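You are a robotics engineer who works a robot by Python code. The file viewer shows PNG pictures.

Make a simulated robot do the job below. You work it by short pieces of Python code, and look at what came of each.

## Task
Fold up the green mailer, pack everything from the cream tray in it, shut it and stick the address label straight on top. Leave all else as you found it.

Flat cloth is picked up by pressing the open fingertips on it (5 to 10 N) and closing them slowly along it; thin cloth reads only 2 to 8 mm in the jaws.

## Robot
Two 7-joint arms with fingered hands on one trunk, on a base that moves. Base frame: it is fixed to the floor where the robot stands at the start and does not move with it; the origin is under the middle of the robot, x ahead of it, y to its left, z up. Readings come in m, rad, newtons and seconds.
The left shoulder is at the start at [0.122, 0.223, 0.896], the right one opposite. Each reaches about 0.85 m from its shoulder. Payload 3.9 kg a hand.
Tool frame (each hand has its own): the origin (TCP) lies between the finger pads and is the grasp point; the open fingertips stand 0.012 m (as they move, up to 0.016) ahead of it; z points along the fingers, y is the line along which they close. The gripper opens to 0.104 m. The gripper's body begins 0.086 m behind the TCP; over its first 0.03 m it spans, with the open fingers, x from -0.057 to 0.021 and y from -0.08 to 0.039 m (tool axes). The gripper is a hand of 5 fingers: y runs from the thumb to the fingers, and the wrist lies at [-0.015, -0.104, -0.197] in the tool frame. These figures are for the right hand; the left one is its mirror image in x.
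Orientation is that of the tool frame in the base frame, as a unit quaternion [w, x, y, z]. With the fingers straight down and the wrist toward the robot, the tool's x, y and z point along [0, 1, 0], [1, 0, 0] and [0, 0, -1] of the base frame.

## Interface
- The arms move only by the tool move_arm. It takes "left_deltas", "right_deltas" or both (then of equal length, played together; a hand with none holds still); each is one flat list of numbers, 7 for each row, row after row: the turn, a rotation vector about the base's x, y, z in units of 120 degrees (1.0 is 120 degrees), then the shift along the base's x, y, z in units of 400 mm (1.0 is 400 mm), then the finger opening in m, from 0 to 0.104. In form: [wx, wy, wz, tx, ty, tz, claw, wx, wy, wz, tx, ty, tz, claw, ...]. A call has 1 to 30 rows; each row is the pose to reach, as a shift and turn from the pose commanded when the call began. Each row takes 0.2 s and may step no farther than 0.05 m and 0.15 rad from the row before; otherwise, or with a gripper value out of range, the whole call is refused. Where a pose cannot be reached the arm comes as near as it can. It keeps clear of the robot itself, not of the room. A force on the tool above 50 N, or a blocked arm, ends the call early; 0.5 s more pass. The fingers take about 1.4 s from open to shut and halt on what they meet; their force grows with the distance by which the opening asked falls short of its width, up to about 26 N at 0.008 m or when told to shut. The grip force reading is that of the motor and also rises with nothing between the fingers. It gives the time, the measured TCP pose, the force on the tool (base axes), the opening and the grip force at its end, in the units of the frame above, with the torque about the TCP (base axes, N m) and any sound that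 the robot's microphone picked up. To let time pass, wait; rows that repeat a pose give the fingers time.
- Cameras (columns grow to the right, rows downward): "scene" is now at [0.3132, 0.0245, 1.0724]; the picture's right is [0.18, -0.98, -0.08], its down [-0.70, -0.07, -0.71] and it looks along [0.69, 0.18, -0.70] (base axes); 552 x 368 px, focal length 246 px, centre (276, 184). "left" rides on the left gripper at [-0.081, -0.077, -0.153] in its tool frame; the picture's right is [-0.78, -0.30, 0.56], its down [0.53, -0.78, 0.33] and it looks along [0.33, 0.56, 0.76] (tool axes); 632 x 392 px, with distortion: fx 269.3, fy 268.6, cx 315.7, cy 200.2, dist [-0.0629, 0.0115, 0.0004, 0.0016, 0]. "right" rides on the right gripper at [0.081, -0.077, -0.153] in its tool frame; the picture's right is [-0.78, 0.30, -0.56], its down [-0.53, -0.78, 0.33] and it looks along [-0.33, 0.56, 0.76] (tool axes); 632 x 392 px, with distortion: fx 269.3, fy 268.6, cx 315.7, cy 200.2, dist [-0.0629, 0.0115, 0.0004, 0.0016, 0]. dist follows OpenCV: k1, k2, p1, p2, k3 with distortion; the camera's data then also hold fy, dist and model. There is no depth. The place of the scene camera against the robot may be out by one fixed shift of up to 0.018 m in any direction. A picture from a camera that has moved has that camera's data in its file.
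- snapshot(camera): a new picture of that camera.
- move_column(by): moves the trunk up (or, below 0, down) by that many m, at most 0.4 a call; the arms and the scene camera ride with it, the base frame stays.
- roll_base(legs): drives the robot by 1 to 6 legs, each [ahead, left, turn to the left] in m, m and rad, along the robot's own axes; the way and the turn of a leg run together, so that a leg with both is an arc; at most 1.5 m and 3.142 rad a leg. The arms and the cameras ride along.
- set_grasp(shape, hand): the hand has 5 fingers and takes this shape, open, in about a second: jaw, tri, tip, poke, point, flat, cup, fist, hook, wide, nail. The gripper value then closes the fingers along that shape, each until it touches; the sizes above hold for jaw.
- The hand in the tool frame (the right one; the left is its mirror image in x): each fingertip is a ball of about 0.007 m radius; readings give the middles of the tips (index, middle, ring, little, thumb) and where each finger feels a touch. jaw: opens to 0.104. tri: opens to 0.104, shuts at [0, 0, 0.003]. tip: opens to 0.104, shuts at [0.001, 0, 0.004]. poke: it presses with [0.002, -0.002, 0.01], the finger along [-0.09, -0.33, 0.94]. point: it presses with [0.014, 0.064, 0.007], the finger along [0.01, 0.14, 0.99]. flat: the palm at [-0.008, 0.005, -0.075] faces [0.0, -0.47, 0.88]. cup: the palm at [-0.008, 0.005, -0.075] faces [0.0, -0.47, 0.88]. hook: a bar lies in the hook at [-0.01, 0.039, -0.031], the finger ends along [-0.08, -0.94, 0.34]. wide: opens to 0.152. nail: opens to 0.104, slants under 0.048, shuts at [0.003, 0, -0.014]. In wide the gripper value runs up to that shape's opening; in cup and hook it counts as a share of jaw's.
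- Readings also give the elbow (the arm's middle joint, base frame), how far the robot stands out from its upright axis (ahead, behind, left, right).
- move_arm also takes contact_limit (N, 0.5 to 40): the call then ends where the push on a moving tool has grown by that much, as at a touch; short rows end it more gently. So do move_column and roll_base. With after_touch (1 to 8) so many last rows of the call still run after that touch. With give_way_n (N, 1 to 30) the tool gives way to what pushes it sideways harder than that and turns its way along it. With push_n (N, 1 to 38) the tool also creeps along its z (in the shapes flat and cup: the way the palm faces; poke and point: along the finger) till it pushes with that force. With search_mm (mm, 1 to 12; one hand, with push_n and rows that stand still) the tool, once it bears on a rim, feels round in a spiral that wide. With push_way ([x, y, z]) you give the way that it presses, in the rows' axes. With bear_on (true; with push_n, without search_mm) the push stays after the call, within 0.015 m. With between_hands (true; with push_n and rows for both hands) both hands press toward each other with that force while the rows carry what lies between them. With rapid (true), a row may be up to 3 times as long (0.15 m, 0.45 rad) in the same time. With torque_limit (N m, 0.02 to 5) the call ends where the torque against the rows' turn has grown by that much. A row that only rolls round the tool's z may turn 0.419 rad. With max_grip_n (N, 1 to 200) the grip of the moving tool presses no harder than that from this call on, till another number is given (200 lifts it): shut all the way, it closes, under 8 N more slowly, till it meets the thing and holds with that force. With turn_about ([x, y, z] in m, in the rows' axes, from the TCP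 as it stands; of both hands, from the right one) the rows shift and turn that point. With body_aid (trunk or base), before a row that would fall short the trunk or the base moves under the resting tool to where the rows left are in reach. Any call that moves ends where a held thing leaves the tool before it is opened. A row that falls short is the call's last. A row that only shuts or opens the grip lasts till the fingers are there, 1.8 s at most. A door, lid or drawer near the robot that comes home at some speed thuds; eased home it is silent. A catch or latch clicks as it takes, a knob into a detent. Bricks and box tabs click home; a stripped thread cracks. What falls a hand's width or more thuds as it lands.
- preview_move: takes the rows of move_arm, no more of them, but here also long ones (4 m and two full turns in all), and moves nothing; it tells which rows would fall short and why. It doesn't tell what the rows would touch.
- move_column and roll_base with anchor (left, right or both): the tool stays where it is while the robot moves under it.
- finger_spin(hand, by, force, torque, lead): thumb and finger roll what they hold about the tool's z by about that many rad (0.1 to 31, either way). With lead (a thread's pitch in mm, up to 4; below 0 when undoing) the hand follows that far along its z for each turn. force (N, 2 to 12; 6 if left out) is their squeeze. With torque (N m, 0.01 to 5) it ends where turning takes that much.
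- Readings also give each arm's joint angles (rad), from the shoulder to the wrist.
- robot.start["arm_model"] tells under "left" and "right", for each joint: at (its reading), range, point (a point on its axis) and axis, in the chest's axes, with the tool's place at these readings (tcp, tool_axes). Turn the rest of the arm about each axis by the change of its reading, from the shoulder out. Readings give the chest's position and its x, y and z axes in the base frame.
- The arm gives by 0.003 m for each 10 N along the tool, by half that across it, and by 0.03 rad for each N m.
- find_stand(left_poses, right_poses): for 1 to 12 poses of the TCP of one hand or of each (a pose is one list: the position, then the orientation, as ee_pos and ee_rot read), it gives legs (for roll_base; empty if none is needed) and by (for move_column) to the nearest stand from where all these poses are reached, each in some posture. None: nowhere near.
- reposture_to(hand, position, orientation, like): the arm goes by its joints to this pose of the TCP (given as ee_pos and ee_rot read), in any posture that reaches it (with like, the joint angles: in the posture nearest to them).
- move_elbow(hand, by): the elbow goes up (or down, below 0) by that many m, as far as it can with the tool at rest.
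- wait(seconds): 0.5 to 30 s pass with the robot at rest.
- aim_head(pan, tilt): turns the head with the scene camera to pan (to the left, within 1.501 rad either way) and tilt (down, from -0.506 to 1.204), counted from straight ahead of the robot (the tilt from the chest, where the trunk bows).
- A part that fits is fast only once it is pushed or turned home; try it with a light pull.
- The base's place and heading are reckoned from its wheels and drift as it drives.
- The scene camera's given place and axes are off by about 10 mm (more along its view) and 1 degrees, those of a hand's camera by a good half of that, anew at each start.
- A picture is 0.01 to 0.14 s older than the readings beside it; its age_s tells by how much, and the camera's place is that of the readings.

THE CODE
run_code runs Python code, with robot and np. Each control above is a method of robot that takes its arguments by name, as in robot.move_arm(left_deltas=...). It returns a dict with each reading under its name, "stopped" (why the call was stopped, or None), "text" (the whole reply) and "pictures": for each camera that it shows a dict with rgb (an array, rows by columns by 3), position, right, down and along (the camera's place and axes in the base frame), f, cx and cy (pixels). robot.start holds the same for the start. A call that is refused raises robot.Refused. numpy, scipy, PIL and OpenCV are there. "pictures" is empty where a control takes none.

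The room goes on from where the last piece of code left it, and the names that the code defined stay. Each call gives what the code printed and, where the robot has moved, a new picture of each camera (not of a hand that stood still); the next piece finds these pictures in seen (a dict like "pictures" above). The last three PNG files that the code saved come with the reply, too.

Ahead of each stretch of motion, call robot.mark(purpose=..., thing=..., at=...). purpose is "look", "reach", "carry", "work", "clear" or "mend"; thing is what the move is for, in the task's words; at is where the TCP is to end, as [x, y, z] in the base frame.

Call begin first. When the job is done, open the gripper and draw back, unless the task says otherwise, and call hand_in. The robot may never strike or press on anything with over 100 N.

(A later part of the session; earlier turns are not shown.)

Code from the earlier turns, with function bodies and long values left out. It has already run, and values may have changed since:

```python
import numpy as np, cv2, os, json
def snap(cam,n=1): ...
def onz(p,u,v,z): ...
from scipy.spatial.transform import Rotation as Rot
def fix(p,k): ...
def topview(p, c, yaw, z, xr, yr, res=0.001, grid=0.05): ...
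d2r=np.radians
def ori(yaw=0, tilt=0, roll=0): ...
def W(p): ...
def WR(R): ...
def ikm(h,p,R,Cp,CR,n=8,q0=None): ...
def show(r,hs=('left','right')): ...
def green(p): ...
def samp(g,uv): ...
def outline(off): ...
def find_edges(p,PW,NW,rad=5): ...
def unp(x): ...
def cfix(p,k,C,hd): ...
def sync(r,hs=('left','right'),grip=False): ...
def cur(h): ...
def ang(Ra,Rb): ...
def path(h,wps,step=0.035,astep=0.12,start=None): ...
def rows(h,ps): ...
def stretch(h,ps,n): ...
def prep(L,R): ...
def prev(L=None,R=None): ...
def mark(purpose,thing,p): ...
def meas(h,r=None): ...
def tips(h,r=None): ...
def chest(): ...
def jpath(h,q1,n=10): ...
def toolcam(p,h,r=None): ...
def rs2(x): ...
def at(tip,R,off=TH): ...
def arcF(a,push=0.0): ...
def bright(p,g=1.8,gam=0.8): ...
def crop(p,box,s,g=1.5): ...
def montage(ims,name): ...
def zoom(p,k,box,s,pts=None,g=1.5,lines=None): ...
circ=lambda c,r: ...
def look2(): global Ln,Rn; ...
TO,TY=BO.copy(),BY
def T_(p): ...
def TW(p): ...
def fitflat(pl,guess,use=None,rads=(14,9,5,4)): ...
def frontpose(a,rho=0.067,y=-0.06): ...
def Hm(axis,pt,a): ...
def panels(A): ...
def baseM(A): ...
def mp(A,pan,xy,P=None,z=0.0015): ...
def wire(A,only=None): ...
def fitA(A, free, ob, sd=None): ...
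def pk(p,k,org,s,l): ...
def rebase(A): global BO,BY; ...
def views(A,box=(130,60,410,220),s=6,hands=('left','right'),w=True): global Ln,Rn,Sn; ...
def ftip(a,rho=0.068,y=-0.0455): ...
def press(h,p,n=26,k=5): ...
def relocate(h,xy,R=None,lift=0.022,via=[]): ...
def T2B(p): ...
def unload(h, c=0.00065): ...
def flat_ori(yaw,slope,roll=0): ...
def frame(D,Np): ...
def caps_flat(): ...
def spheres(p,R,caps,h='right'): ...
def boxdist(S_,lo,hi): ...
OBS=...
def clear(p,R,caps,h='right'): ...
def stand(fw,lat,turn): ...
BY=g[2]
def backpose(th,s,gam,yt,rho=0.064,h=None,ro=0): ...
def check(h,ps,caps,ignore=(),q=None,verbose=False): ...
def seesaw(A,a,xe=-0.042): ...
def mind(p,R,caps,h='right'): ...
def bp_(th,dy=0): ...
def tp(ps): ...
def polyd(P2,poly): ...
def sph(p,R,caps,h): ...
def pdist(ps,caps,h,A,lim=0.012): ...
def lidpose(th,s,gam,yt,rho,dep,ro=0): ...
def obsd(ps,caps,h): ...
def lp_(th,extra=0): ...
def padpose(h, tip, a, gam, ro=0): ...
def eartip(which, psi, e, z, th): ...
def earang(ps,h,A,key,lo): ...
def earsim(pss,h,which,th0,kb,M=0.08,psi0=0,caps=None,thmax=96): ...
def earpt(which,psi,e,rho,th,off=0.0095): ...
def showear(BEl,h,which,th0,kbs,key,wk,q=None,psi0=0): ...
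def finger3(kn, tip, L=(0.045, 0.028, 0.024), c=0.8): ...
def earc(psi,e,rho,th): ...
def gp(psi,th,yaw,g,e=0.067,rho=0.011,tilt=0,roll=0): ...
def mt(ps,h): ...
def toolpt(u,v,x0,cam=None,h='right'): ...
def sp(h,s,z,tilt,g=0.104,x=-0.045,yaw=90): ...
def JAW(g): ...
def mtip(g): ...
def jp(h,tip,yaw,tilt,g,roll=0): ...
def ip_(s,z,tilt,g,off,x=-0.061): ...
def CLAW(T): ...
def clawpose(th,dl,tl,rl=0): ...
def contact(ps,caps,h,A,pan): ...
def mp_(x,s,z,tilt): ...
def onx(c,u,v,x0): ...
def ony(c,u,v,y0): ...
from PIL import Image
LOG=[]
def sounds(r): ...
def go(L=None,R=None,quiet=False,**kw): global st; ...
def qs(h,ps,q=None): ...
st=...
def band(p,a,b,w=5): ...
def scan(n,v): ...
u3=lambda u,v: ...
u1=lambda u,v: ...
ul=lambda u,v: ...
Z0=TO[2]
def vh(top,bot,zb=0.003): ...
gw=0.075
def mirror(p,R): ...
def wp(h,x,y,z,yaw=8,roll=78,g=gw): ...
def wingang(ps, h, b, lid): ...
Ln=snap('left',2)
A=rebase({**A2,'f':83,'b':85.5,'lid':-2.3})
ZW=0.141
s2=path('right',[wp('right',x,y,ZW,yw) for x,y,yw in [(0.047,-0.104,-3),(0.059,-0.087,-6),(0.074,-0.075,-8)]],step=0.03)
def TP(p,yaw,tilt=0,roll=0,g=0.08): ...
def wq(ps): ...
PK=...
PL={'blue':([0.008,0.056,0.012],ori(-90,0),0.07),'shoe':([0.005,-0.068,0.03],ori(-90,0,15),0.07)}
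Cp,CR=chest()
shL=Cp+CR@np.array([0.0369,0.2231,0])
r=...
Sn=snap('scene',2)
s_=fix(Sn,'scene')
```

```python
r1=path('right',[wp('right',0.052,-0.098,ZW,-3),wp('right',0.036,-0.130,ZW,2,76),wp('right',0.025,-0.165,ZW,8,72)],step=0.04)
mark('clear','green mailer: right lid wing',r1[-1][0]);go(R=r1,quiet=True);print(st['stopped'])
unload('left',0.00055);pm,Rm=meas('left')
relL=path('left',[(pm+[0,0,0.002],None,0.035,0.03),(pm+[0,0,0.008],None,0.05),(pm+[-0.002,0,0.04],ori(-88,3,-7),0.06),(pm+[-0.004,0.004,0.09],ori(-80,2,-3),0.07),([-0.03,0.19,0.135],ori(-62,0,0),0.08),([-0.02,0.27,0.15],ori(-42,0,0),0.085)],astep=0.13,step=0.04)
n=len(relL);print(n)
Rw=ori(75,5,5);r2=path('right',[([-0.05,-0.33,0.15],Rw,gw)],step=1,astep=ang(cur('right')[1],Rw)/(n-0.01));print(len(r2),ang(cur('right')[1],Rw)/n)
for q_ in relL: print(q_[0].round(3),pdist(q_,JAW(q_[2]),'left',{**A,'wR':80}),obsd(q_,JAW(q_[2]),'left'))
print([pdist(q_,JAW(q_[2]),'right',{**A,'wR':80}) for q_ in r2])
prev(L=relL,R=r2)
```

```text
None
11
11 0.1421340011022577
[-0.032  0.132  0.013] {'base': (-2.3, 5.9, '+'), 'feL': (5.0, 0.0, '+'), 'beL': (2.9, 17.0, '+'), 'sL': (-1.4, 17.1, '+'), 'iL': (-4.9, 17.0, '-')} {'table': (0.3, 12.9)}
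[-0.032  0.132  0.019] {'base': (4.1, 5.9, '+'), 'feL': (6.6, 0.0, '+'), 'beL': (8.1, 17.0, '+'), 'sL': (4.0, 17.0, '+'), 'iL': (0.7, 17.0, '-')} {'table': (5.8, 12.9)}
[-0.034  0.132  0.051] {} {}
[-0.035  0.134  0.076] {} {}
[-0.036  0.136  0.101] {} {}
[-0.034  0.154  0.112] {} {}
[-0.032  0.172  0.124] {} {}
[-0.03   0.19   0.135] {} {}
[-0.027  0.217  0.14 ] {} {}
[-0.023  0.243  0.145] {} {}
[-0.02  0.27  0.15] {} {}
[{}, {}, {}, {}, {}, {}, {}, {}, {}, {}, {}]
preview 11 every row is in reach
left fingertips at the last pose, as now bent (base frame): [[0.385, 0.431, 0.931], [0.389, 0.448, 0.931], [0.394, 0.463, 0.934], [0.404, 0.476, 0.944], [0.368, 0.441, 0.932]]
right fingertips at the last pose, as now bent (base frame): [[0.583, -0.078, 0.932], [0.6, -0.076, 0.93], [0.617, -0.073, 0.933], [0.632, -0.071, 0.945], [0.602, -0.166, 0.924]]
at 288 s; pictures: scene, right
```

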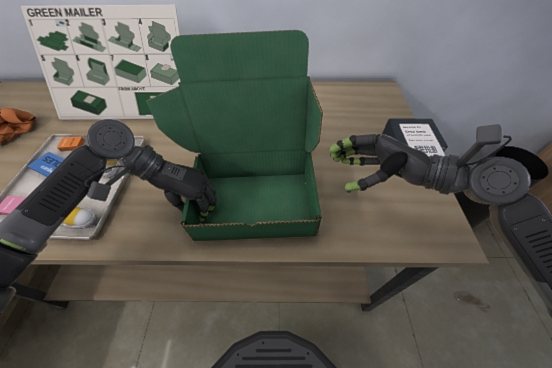

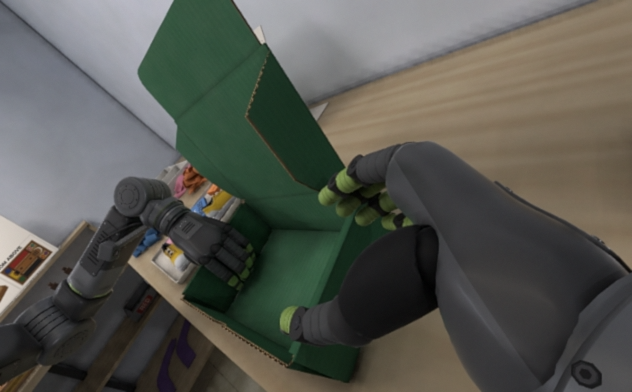

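```python
mark('clear','green mailer',relL[-1][0]);go(L=relL,R=r2,max_grip_n=200)
if not st['stopped']:
    Sa=snap('scene',3)
    mark('reach','things in the cream tray',relL[-1][0]+[0,0.11,0])
    st=robot.roll_base(legs=[[0.0,0.11,0.0]]);LOG.append(st['text']);sync(st);show(st);print(st['robot x, y, heading'])
    A['wR']=80;A.update(z=0,roll=0,pitch=0)
    views(A,box=(150,20,470,280),s=4,hands=('left',))
    zoom(Sa,'scene',(130,20,450,280),4,None,1.2,wire(A)).save('c.png')
```

```text
!! off left 0.0069 0.032
t 291.3 stopped None
left B [-0.0252  0.2712  0.1543] F [ 0.5  0.1 -0.5] M [0.0, -0.04, 0.01] w 0.084 gf 0.1 wide q [0.572, 1.155, -0.255, 2.012, 1.457, -1.333, -0.127] el [-0.34  0.49  0.24]
right B [-0.0501 -0.3303  0.1506] F [ 0.2 -0.3 -0.1] M [-0.03, -0.01, 0.01] w 0.0755 gf 0.0 wide q [0.693, 0.969, -0.265, 1.742, 1.761, -1.641, -0.789] el [-0.32 -0.52  0.21]
  >> left joints allow a turn about the tool's z of: [2.967, -2.793]
  >> right joints allow a turn about the tool's z of: [3.491, -2.269]
t 292.9 stopped None
left B [-0.0224  0.3795  0.1543] F [ 0.4  0.6 -0.6] M [0.01, 0.03, -0.02] w 0.084 gf 0.0 wide q [0.572, 1.155, -0.255, 2.012, 1.457, -1.333, -0.129] el [-0.33  0.6   0.24]
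right B [-0.0453 -0.2202  0.15  ] F [-0.1 -0.4  0. ] M [0.02, 0.02, 0.0] w 0.0755 gf 0.0 wide q [0.691, 0.97, -0.265, 1.742, 1.763, -1.639, -0.791] el [-0.32 -0.41  0.21]
[0.0573, 0.0865, 0.391]
at 293 s; pictures: scene, right, left, a.png, b.png, c.png
```

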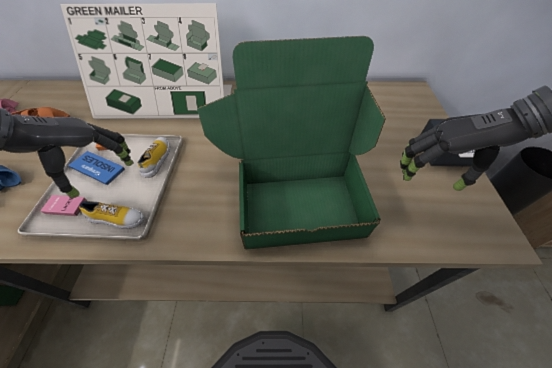

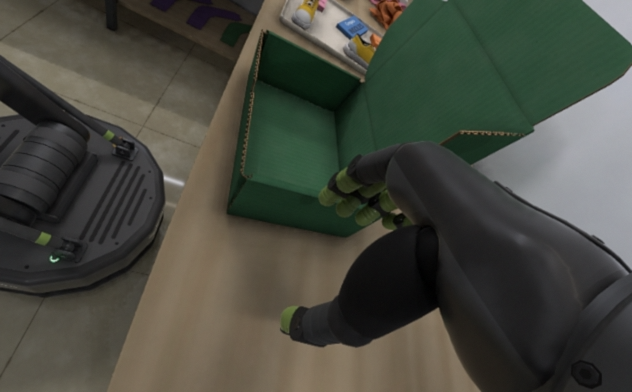

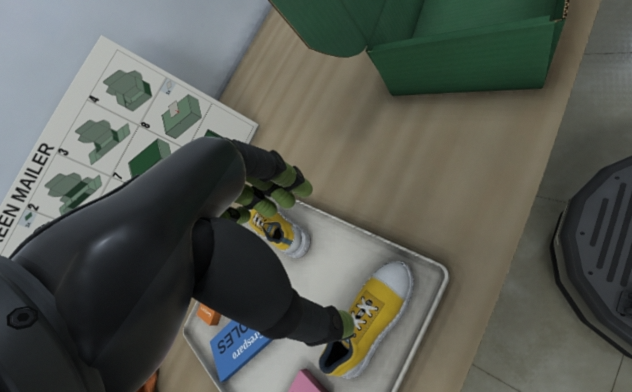

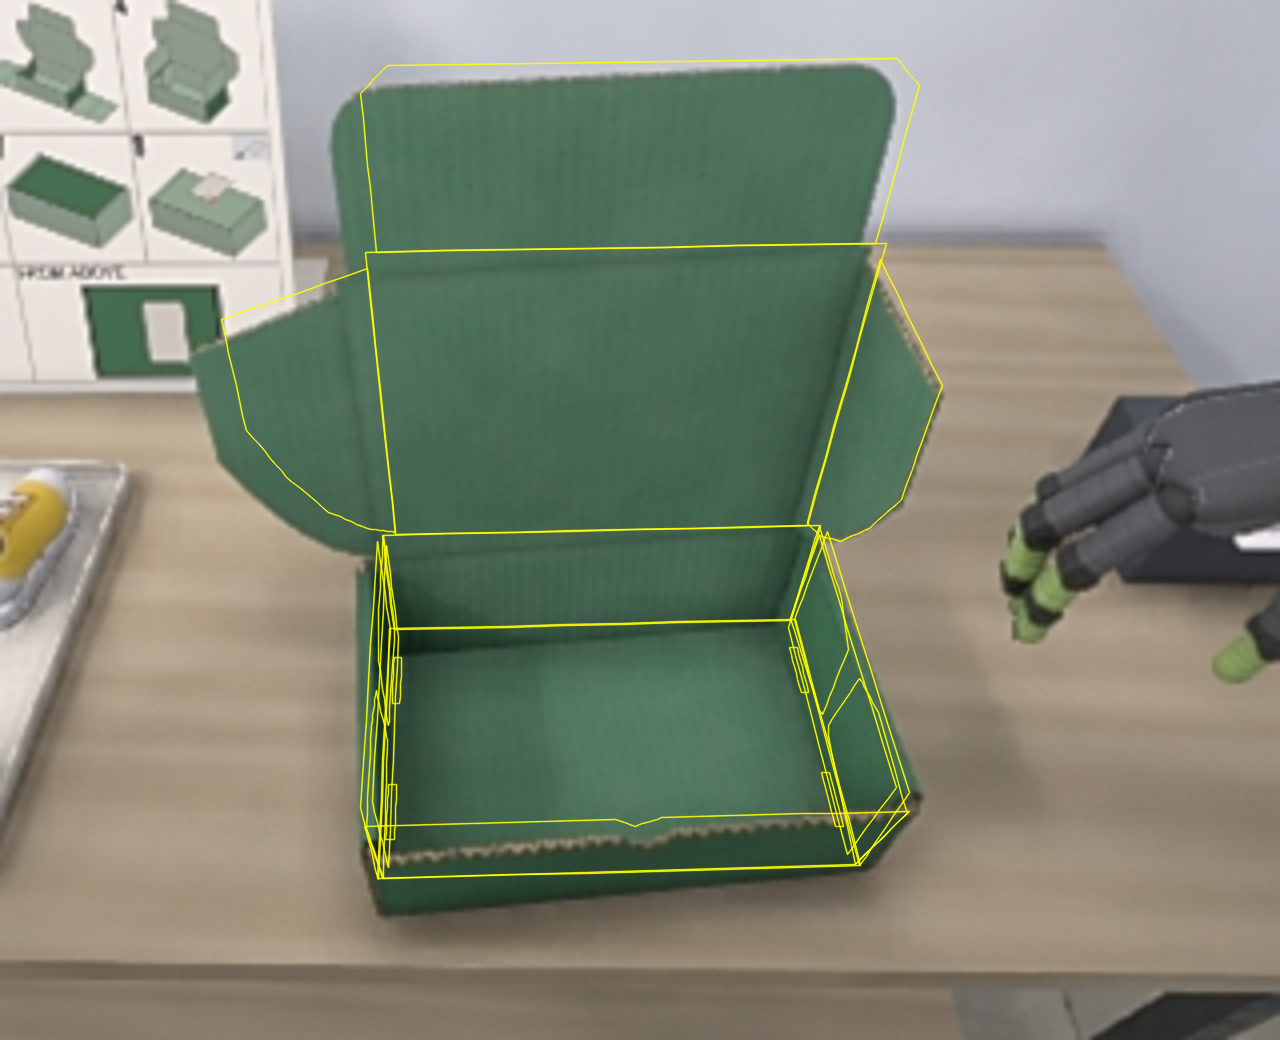

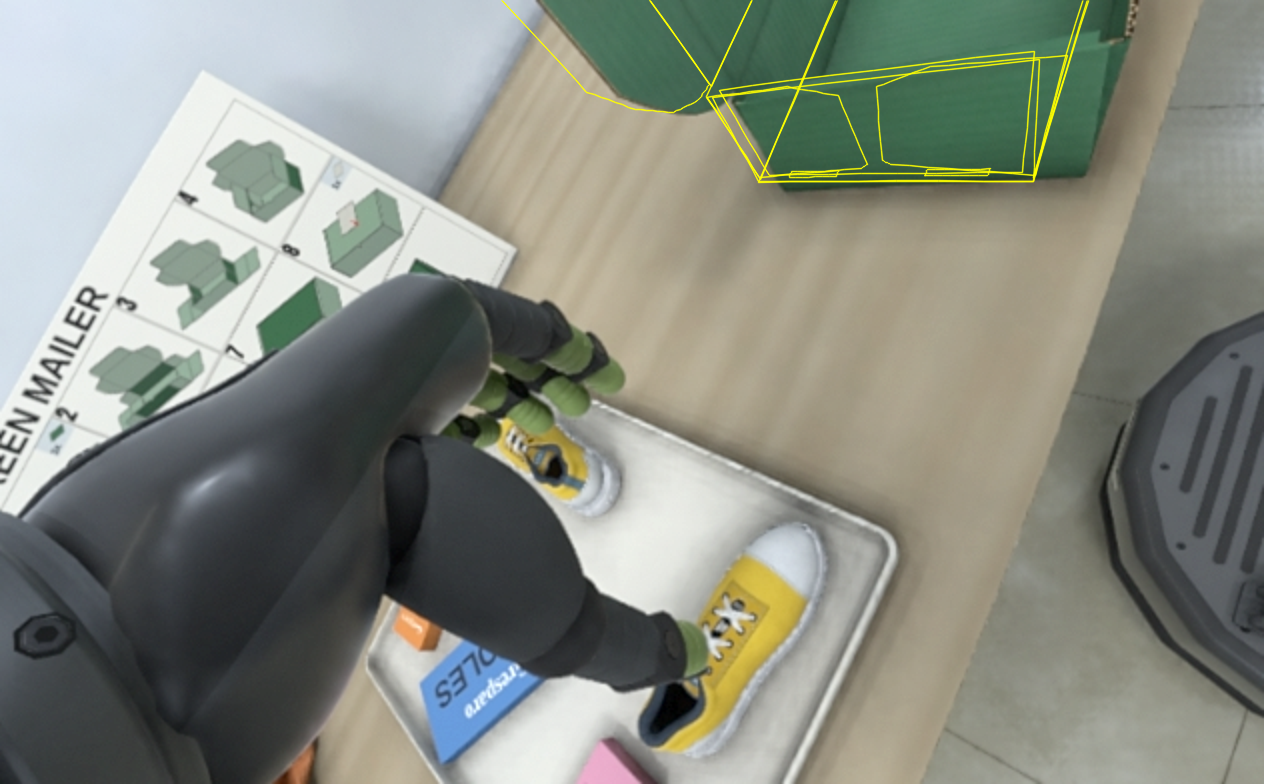

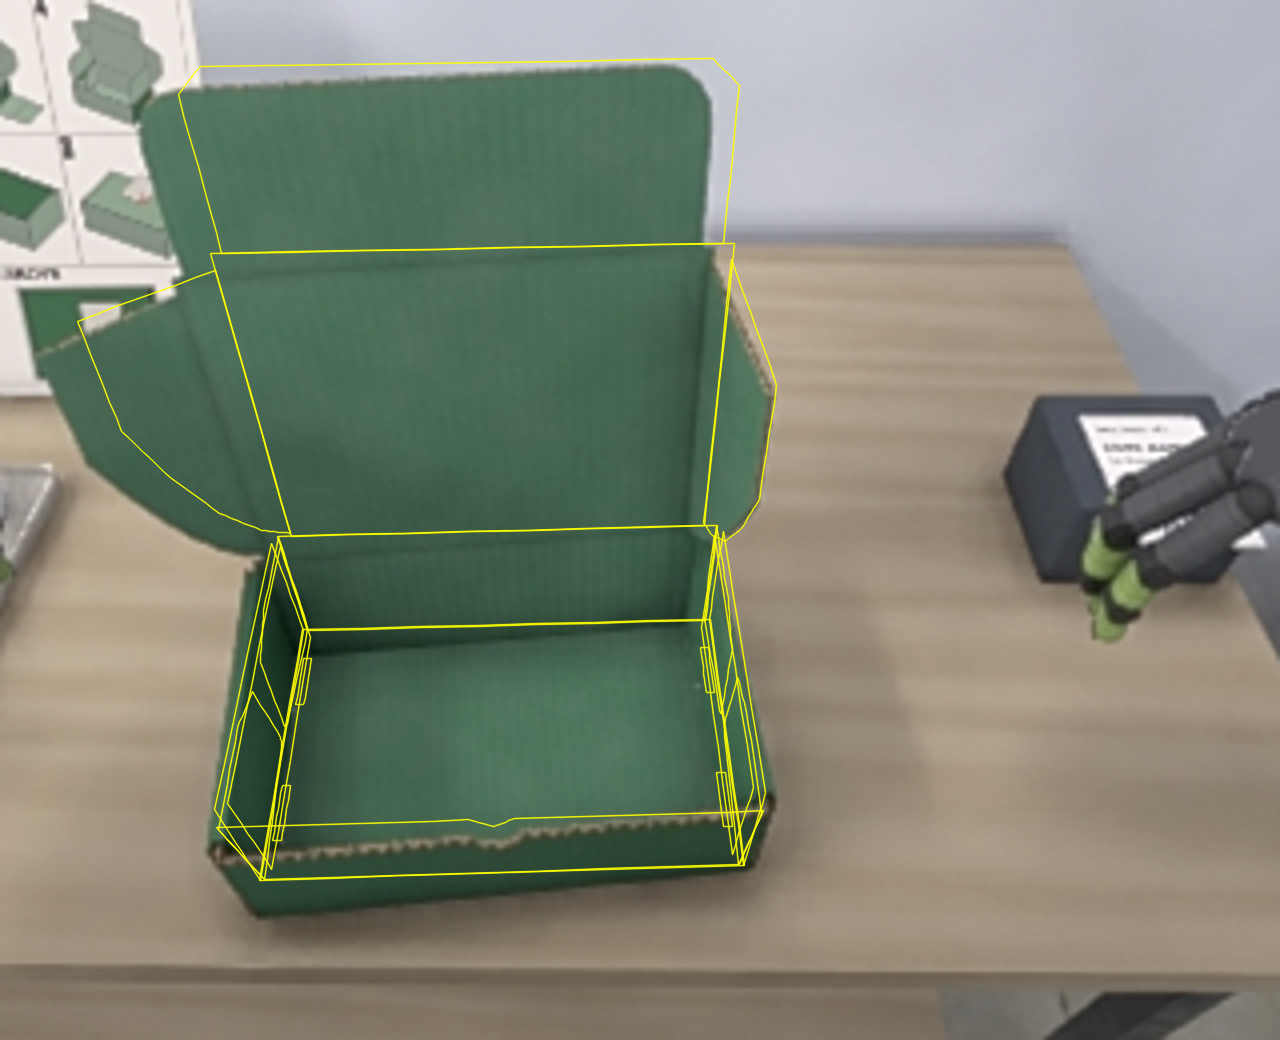

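```python
Rn=snap('right',2)
ob=pk(Sn,'scene',(150,20),4,[(380,915,'base',(-.087,.133)),(868,868,'base',(-.087,-.133)),(190,355,'wL',(.306,.1955)),(942,392,'wR',(.306,-.1955)),(645,843,'f',(-.159,0)),(780,622,'base',(.087,-.1257)),(385,655,'base',(.087,.1257))])
ob+=pk(Ln,'left',(0,0),2,[(783,191,'base',(.087,.133)),(1086,176,'base',(-.087,.133)),(730,100,'sL',(.087,.2155)),(1112,42,'sL',(-.087,.2155))])
ob+=pk(Rn,'right',(0,0),1,[(227,212,'base',(-.087,-.133)),(346,237,'base',(.087,-.133)),(335,112,'base',(.087,.1257)),(459,131,'wR',(.306,-.1955)),(535,131,'lid',(.338,-.122))])
A2=fitA(A,['x','y','yaw','lid','f','wR','wL'],ob);A=rebase(A2)
Sn=snap('scene',6);Ln=snap('left',4)
Image.fromarray(topview(fix(Sn,'scene'),TO,TY,Z0+0.014,(-0.2,0.2),(0.30,0.68),res=0.0004)).save('a.png')
Image.fromarray(topview(fix(Ln,'left'),TO,TY,Z0+0.014,(-0.2,0.2),(0.30,0.68),res=0.0004)).save('b.png')
zoom(Rn,'right',(0,0,632,392),2,None,1.3,wire(A)).save('c.png')
```

```text
{'x': -0.0125, 'y': 0.0014, 'yaw': 4.4286, 'lid': -1.2828, 'f': 85.7196, 'wR': 78.4652, 'wL': -1.6296} res [ 1.5  0.8  0.6  0.   0.7  0.2 -0.9  0.4  1.1 -0.2 -1.9  0.3  0.6  0.4 -0.  -0.2 -0.9 -1.4  4.6  2.  -3.2  0.3 -0.8  0.8 -0.5 -0.7 -1.1  0.5  1.5
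 -0.3 -3.5  0. ]
box in table frame [-0.096  -0.0067  0.    ] 6.83
at 293 s; pictures: a.png, b.png, c.png
```

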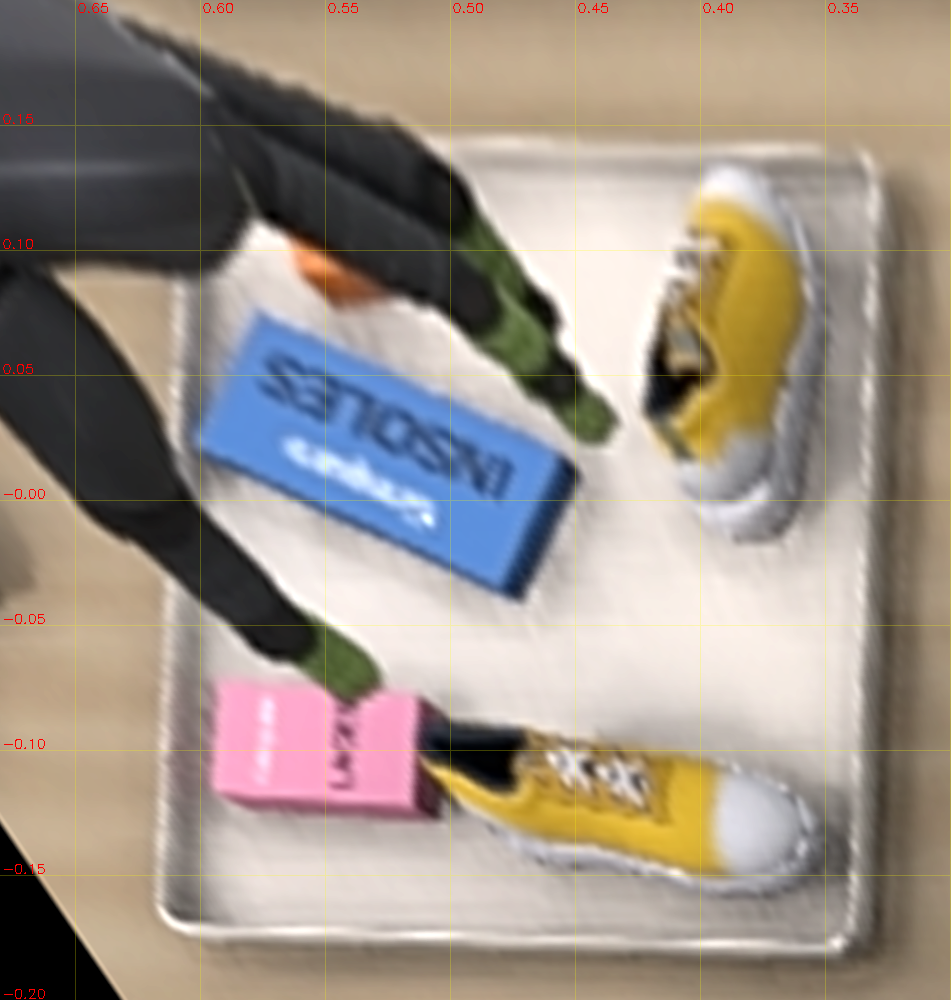

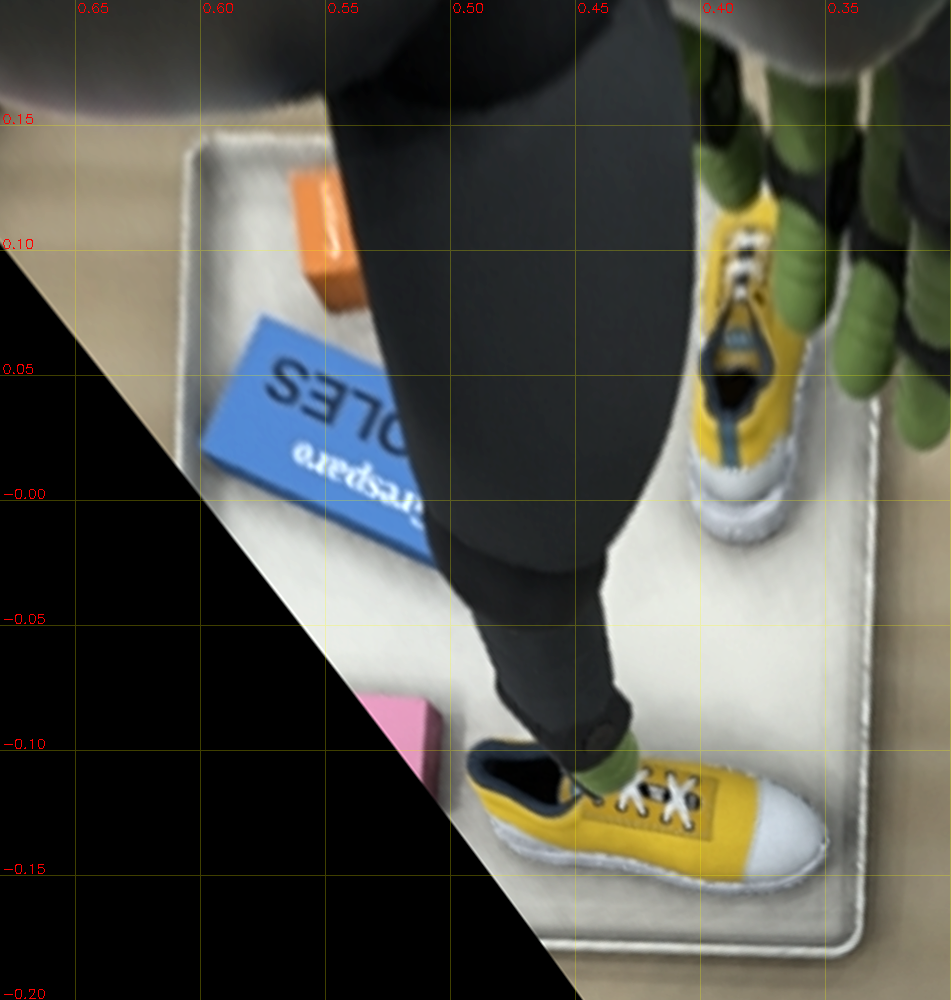

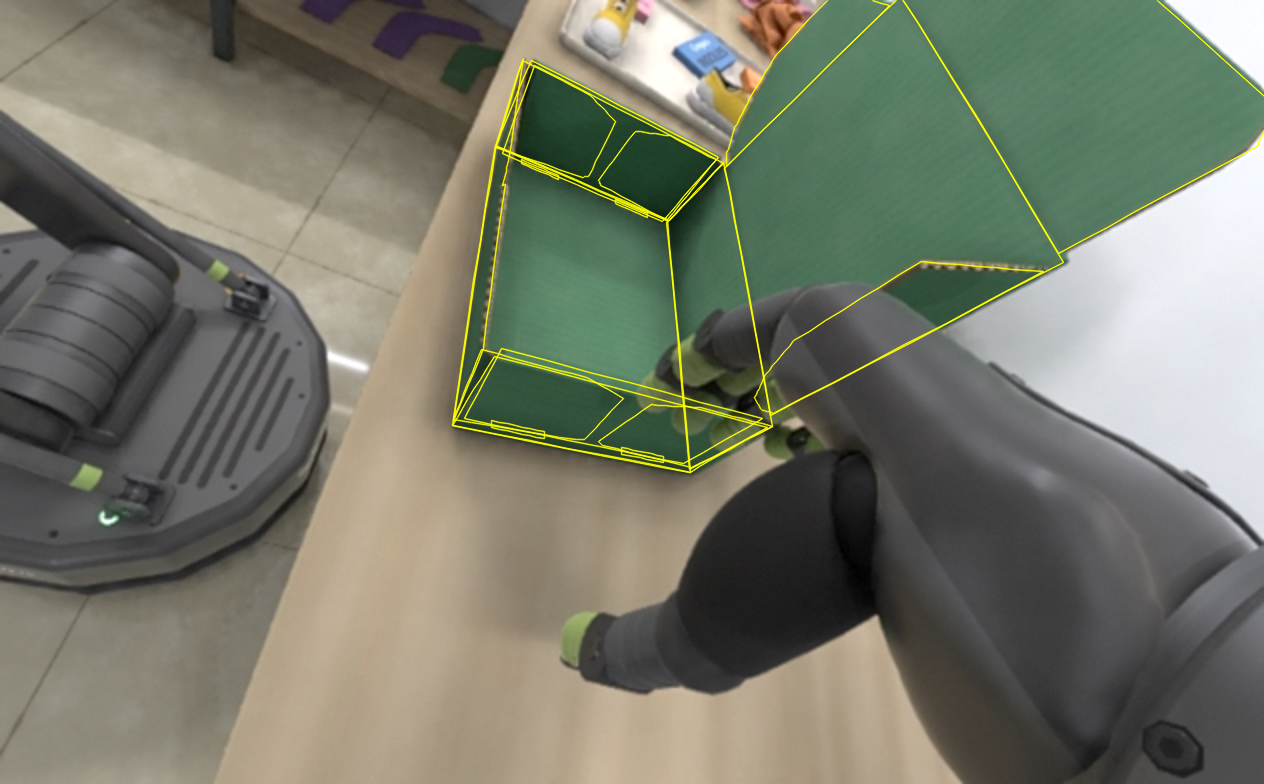

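```python
from scipy.interpolate import BSpline
def curve(h,ctrl,R1,g1=None,span=(0,1),step=0.045,astep=0.135,gspan=(0,0.7),start=None,ease=0.35):
    p0,R0_,g0=start if start is not None else cur(h);g1=g0 if g1 is None else g1;R1=R0_ if R1 is None else R1
    C=np.array([p0]+[np.array(c,float) for c in ctrl]);k=min(2,len(C)-1)
    kn=np.r_[[0]*k,np.linspace(0,1,len(C)-k+1),[1]*k];P_=BSpline(kn,C,k)(np.linspace(0,1,400))
    s=np.r_[0,np.cumsum(np.linalg.norm(np.diff(P_,axis=0),axis=1))];Ls=max(s[-1],1e-6)
    dv=Rot.from_matrix(R1@R0_.T).as_rotvec()
    for n in range(1,90):
        t=np.arange(n+1)/n;u=(1-ease)*t+ease*(3*t*t-2*t**3)
        pos=np.array([np.interp(u*Ls,s,P_[:,i]) for i in range(3)]).T
        a=np.clip((t-span[0])/(span[1]-span[0]),0,1)
        if np.linalg.norm(np.diff(pos,axis=0),axis=1).max()<=step and np.diff(a).max()*np.linalg.norm(dv)<=astep:break
    gg=np.clip((t-gspan[0])/(gspan[1]-gspan[0]),0,1)
    return [(pos[i],Rot.from_rotvec(dv*a[i]).as_matrix()@R0_,g0+gg[i]*(g1-g0)) for i in range(1,n+1)]
def rep(ps,h,lim=0.012,Ax=None):
    o={}
    for i,q_ in enumerate(ps):
        for k,v in list(pdist(q_,JAW(q_[2]),h,Ax or A,lim).items())+[(k,v) for k,v in obsd(q_,JAW(q_[2]),h).items() if v[0]<lim*1000]:
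            if k not in o or v[0]<o[k][0]:o[k]=(v[0],v[1],i)
    print(len(ps),'rows; near',o)
OBS.pop('shoes');OBS['shoeA']=((-0.156,0.348,0),(-0.10,0.492,0.063));OBS['shoeB']=((-0.016,0.355,0),(0.128,0.407,0.063));OBS['orange']=((0.087,0.50,0),(0.127,0.56,0.019))
OBS['tray']=((-0.165,0.345,0),(0.135,0.60,0.003));OBS['rimF']=((0.137,0.333,0),(0.146,0.615,0.018));OBS['rimN']=((-0.18,0.333,0),(-0.17,0.615,0.018));OBS['rimL']=((-0.18,0.603,0),(0.146,0.617,0.018));OBS['rimR']=((-0.18,0.33,0),(0.146,0.343,0.018))
p,R,g=TP([0.0146,0.5215,0.05],-24,0,0,0.085)
ps=curve('left',[p+[-0.03,-0.03,0.09],p],R,0.085);rep(ps,'left')
mark('reach','blue INSOLES box',p-[0,0,0.035]);go(L=ps)
Ln=snap('left',3)
def boxl(c,yaw,l,w,z0,z1):
    c=np.array(c);u=np.array([np.cos(d2r(yaw)),np.sin(d2r(yaw))]);v=np.array([-u[1],u[0]]);cs=[c+a*u*l/2+b*v*w/2 for a,b in((1,1),(1,-1),(-1,-1),(-1,1),(1,1))]
    return [[T2B([*q,z]) for q in cs] for z in(z0,z1)]
ITEMS=lambda:boxl((0.017,0.527),66,0.132,0.059,0.003,0.015)+boxl((0.107,0.531),95,0.056,0.039,0.003,0.018)+boxl((-0.098,0.553),87,0.080,0.044,0.003,0.015)
zoom(Ln,'left',(200,60,632,392),3,None,1.3,ITEMS()).save('a.png')
zoom(snap('scene',3),'scene',(0,110,200,250),6,None,1.2,ITEMS()).save('b.png')
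```

```text
7 rows; near {}
t 294.8 stopped None
left B [0.1731 0.5116 0.0484] F [ 0.6 -0.8  0.3] M [0.03, -0.03, 0.0] w 0.084 gf 0.1 wide q [0.792, 0.897, -0.387, 1.182, 1.267, -1.194, -0.552] el [-0.21  0.57  0.2 ]
  >> left joints allow a turn about the tool's z of: [0.698, -2.793]
at 295 s; pictures: scene, left, a.png, b.png
```

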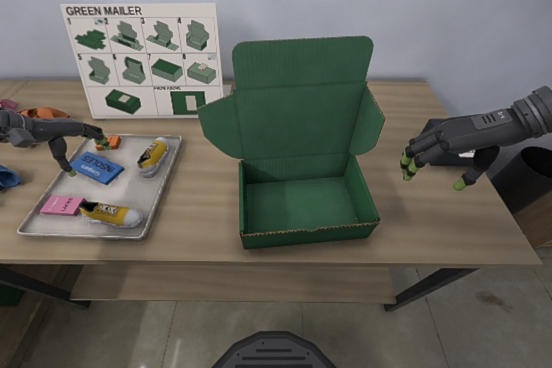

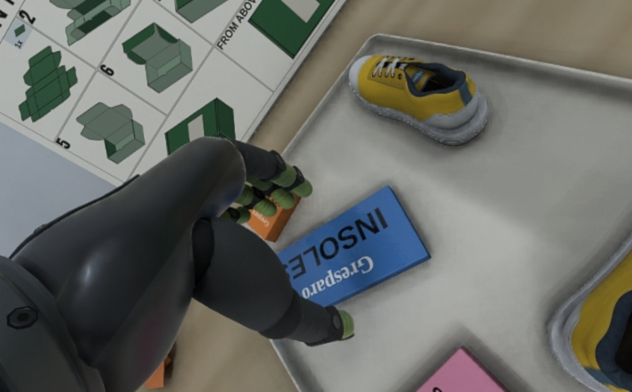

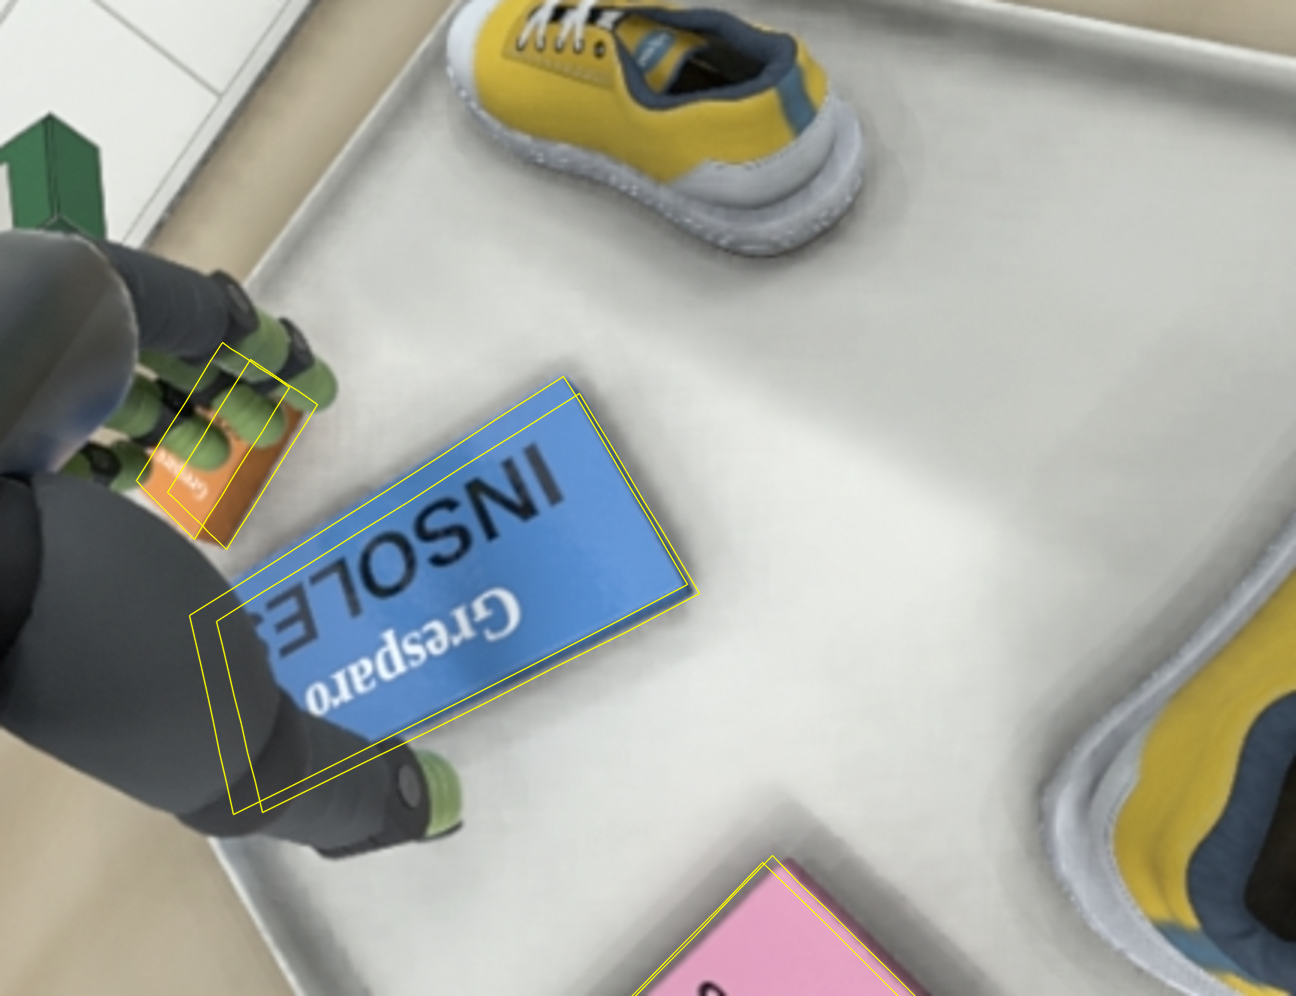

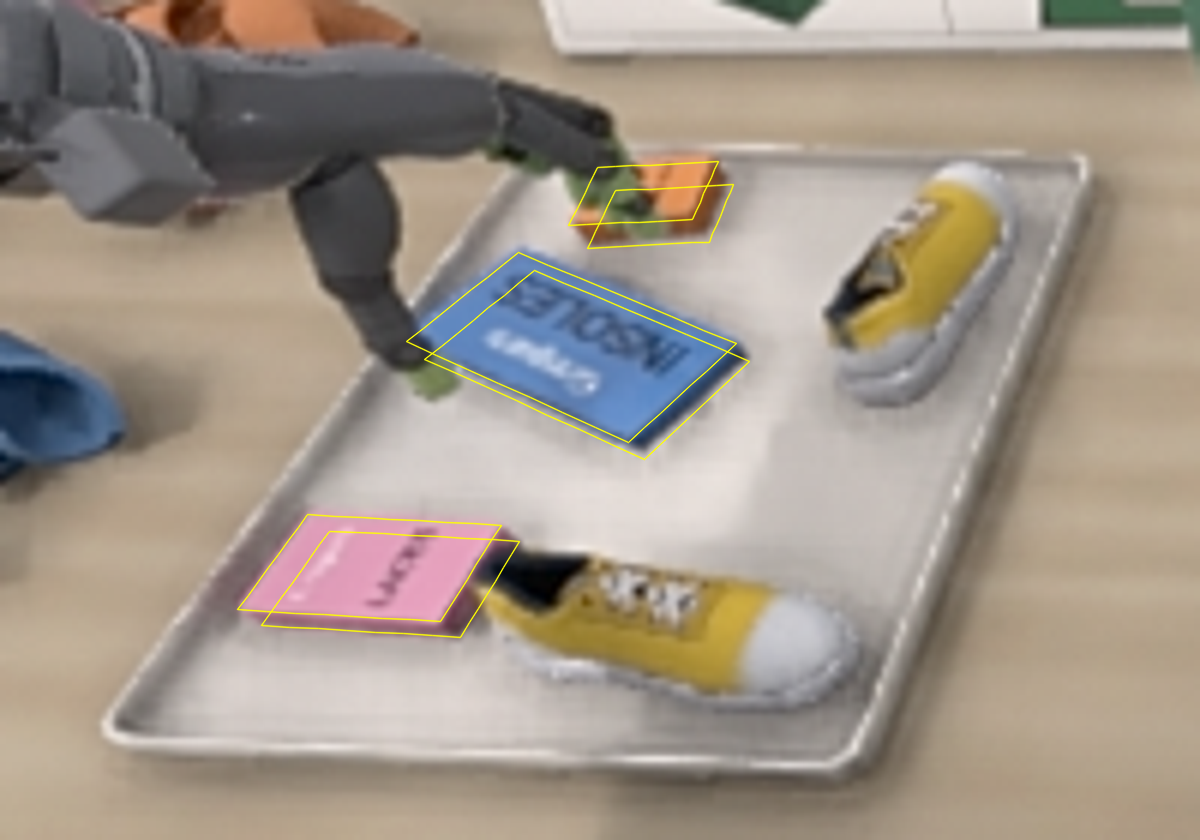

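```python
def down_close(pT,yaw,tilt,roll,g,thing,grip=10,z1=0.026,zlow=0.011,h='left'):
    global st
    sync(st,[h]);p,R,_=TP([pT[0],pT[1],z1],yaw,tilt,roll);pz=lambda z:np.array([p[0],p[1],z])
    mark('reach',thing,pz(0.016))
    go(L=path(h,[(p,R,g)],step=0.03),quiet=True)
    if st['stopped']:show(st,[h]);return False
    go(L=path(h,[(pz(zlow),R,g)],step=0.004),contact_limit=2.5,quiet=True)
    print(st['stopped'],T_(st[h+'_ee_pos']).round(4),st[h+'_contact_force'],st.get(h+'_touch'))
    sync(st,[h]);q=cur(h);return True
down_close((0.0146,0.5215),-24,0,0,0.082,'blue INSOLES box')
print([T_(W(t)).round(4) for t in tips('left')])
```

```text
None [0.0147 0.5206 0.0139] [-0.6, -0.5, 1.5] [None, [0.0083, 0.0478, 0.0124], None, None, None]
[array([0.0566, 0.4951, 0.0101]), array([0.0634, 0.5111, 0.0102]), array([0.0699, 0.5279, 0.0141]), array([0.0765, 0.5406, 0.03  ]), array([-0.0284,  0.5399,  0.0103])]
at 297 s; pictures: scene, left
```

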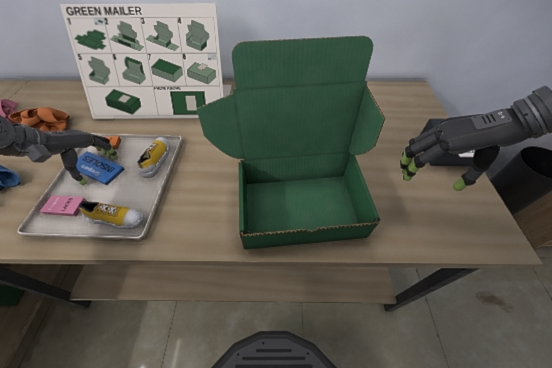

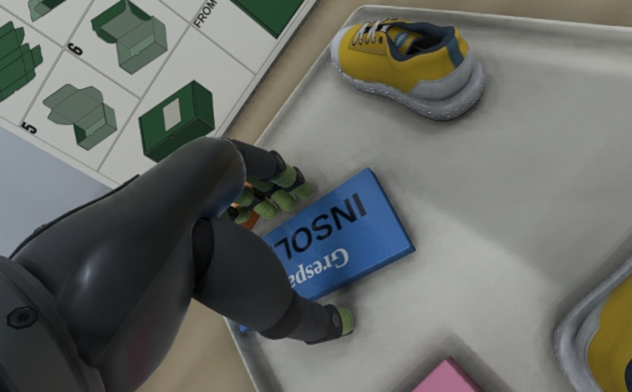

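```python
def close(dz=0.002,grip=10,h='left'):
    p,R,g=cur(h);p=p+[0,0,dz]
    go(**{h[0].upper():([(p,R,g)] if dz else [])+[(p,R,0.0)]},max_grip_n=grip,quiet=True)
    print(st['stopped'],T_(st[h+'_ee_pos']).round(4),'w',st[h+'_grip_width'],'gf',st[h+'_grasp_force'],st[h+'_contact_force'],st.get(h+'_touch'));sync(st,[h])
close()
Ln=snap('left',3);zoom(Ln,'left',(200,60,632,392),3,None,1.3,ITEMS()).save('a.png')
```

```text
None [0.0133 0.5187 0.0142] w 0.055 gf 10.2 [0.7, -0.5, 0.2] [[-0.0062, 0.0289, 0.0044], [0.011, 0.0286, 0.0044], [0.0273, 0.0283, -0.0001], None, [0.0003, -0.0307, 0.003]]
at 299 s; pictures: scene, left, a.png
```

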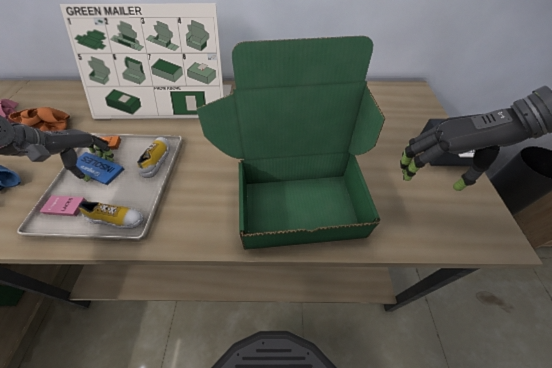

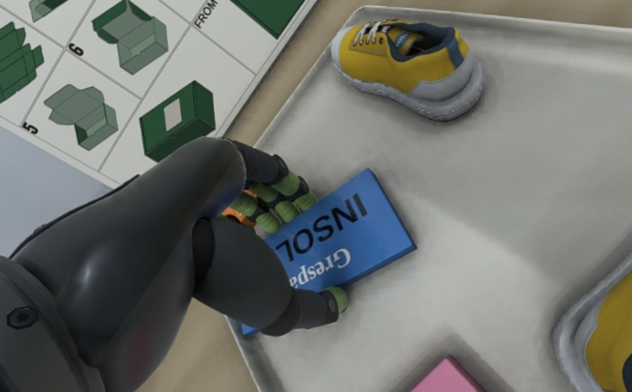

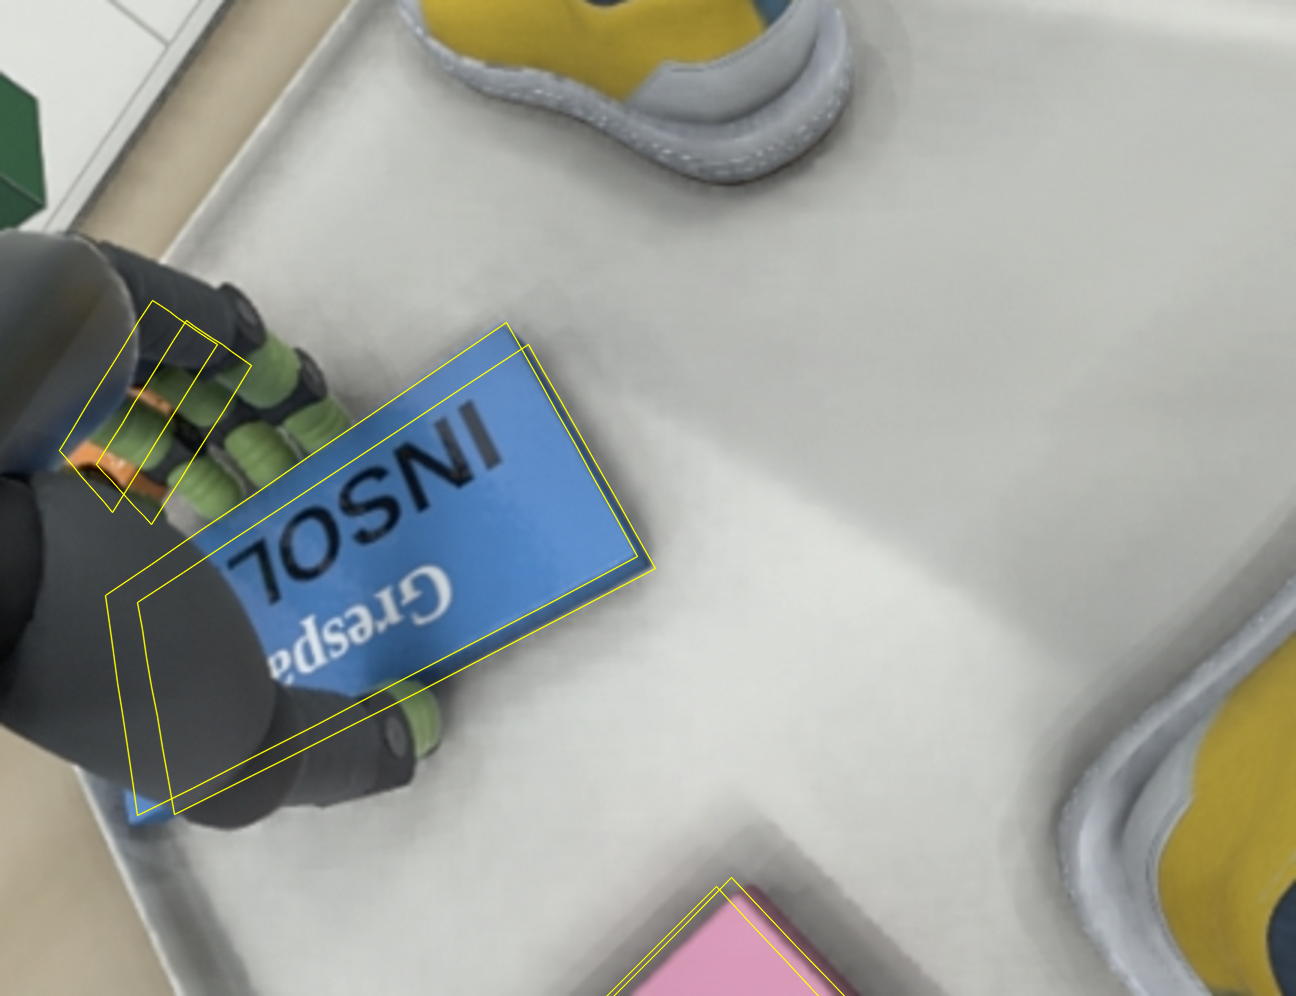

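```python
def held(x0,x1,hw,z0,z1,r=0.002):
    # outline of a held block in the left tool frame, given as for the right hand (x mirrored)
    c=[]
    for z in(z0,z1):
        P_=[(-x0,hw,z),(-x1,hw,z),(-x1,-hw,z),(-x0,-hw,z)]
        c+=[(np.array(P_[i]),np.array(P_[(i+1)%4]),r) for i in range(4)]
    return c
def rep(ps,h,lim=0.012,Ax=None,extra=[],g=None):
    o={}
    for i,q_ in enumerate(ps):
        cp=JAW(q_[2] if g is None else g)+extra
        for k,v in list(pdist(q_,cp,h,Ax or A,lim).items())+[(k,v) for k,v in obsd(q_,cp,h).items() if v[0]<lim*1000]:
            if k not in o or v[0]<o[k][0]:o[k]=(v[0],v[1],i)
    print(len(ps),'rows; near',o);return o
p0=cur('left')[0];Rb=ori(-90,0)
ps=curve('left',[p0+[0,0,0.07],[0.07,0.38,0.15],[-0.015,0.18,0.145],[0.0,0.056,0.15],[0.001,0.056,0.08],[0.001,0.056,0.028]],Rb,0.0,span=(0.12,0.72))
o=rep(ps[1:],'left',extra=held(-0.057,0.077,0.029,0.0,0.010),g=0.056)
print([q[0].round(3).tolist() for q in ps]);prev(L=ps)
```

```text
17 rows; near {'b': (7.8, 22.9, 16), 'iL': (8.9, 14.9, 16)}
[[0.169, 0.506, 0.04], [0.162, 0.497, 0.068], [0.148, 0.479, 0.092], [0.129, 0.455, 0.111], [0.107, 0.426, 0.125], [0.085, 0.394, 0.136], [0.065, 0.358, 0.143], [0.045, 0.32, 0.147], [0.027, 0.28, 0.147], [0.012, 0.239, 0.147], [-0.001, 0.198, 0.146], [-0.008, 0.157, 0.146], [-0.007, 0.116, 0.148], [-0.003, 0.078, 0.143], [0.0, 0.056, 0.118], [0.001, 0.056, 0.084], [0.001, 0.056, 0.054], [0.001, 0.056, 0.028]]
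preview 18 every row is in reach
left fingertips at the last pose, as now bent (base frame): [[0.483, 0.215, 0.806], [0.498, 0.223, 0.806], [0.513, 0.231, 0.809], [0.525, 0.241, 0.823], [0.454, 0.28, 0.807]]
at 299 s; pictures: scene
```

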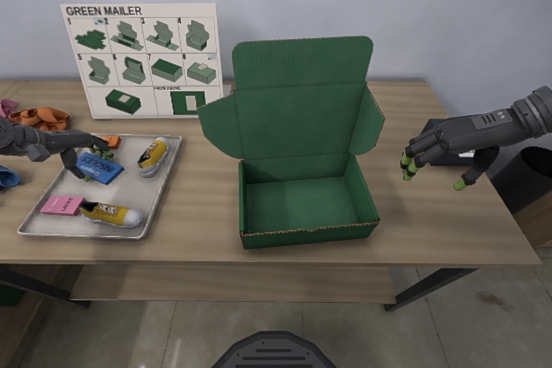

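```python
ps=curve('left',[p0+[0,0,0.07],[0.07,0.38,0.15],[-0.015,0.18,0.145],[-0.002,0.056,0.15],[-0.001,0.056,0.08],[-0.001,0.056,0.024]],Rb,0.0,span=(0.12,0.72))
mark('carry','blue INSOLES box',[-0.001,0.056,0.0125]);go(L=ps)
views(A,box=(200,130,420,270),s=6,hands=('left','right'),w=False)
```

```text
t 303.2 stopped None
left B [-0.0008  0.0552  0.0261] F [0.4 0.  0.1] M [-0.02, 0.04, 0.0] w 0.0533 gf 9.9 wide q [0.867, 0.339, -0.895, 1.669, 1.152, -1.342, -0.511] el [-0.14  0.4   0.13]
  >> left_touch: [[-0.0062, 0.0292, 0.0033], [0.0104, 0.0297, 0.003], [0.0266, 0.0281, 0.0], -, [0.0007, -0.0312, 0.0028]]
  >> left joints allow a turn about the tool's z of: [2.618, -1.92]
at 303 s; pictures: scene, left, a.png, b.png, c.png
```

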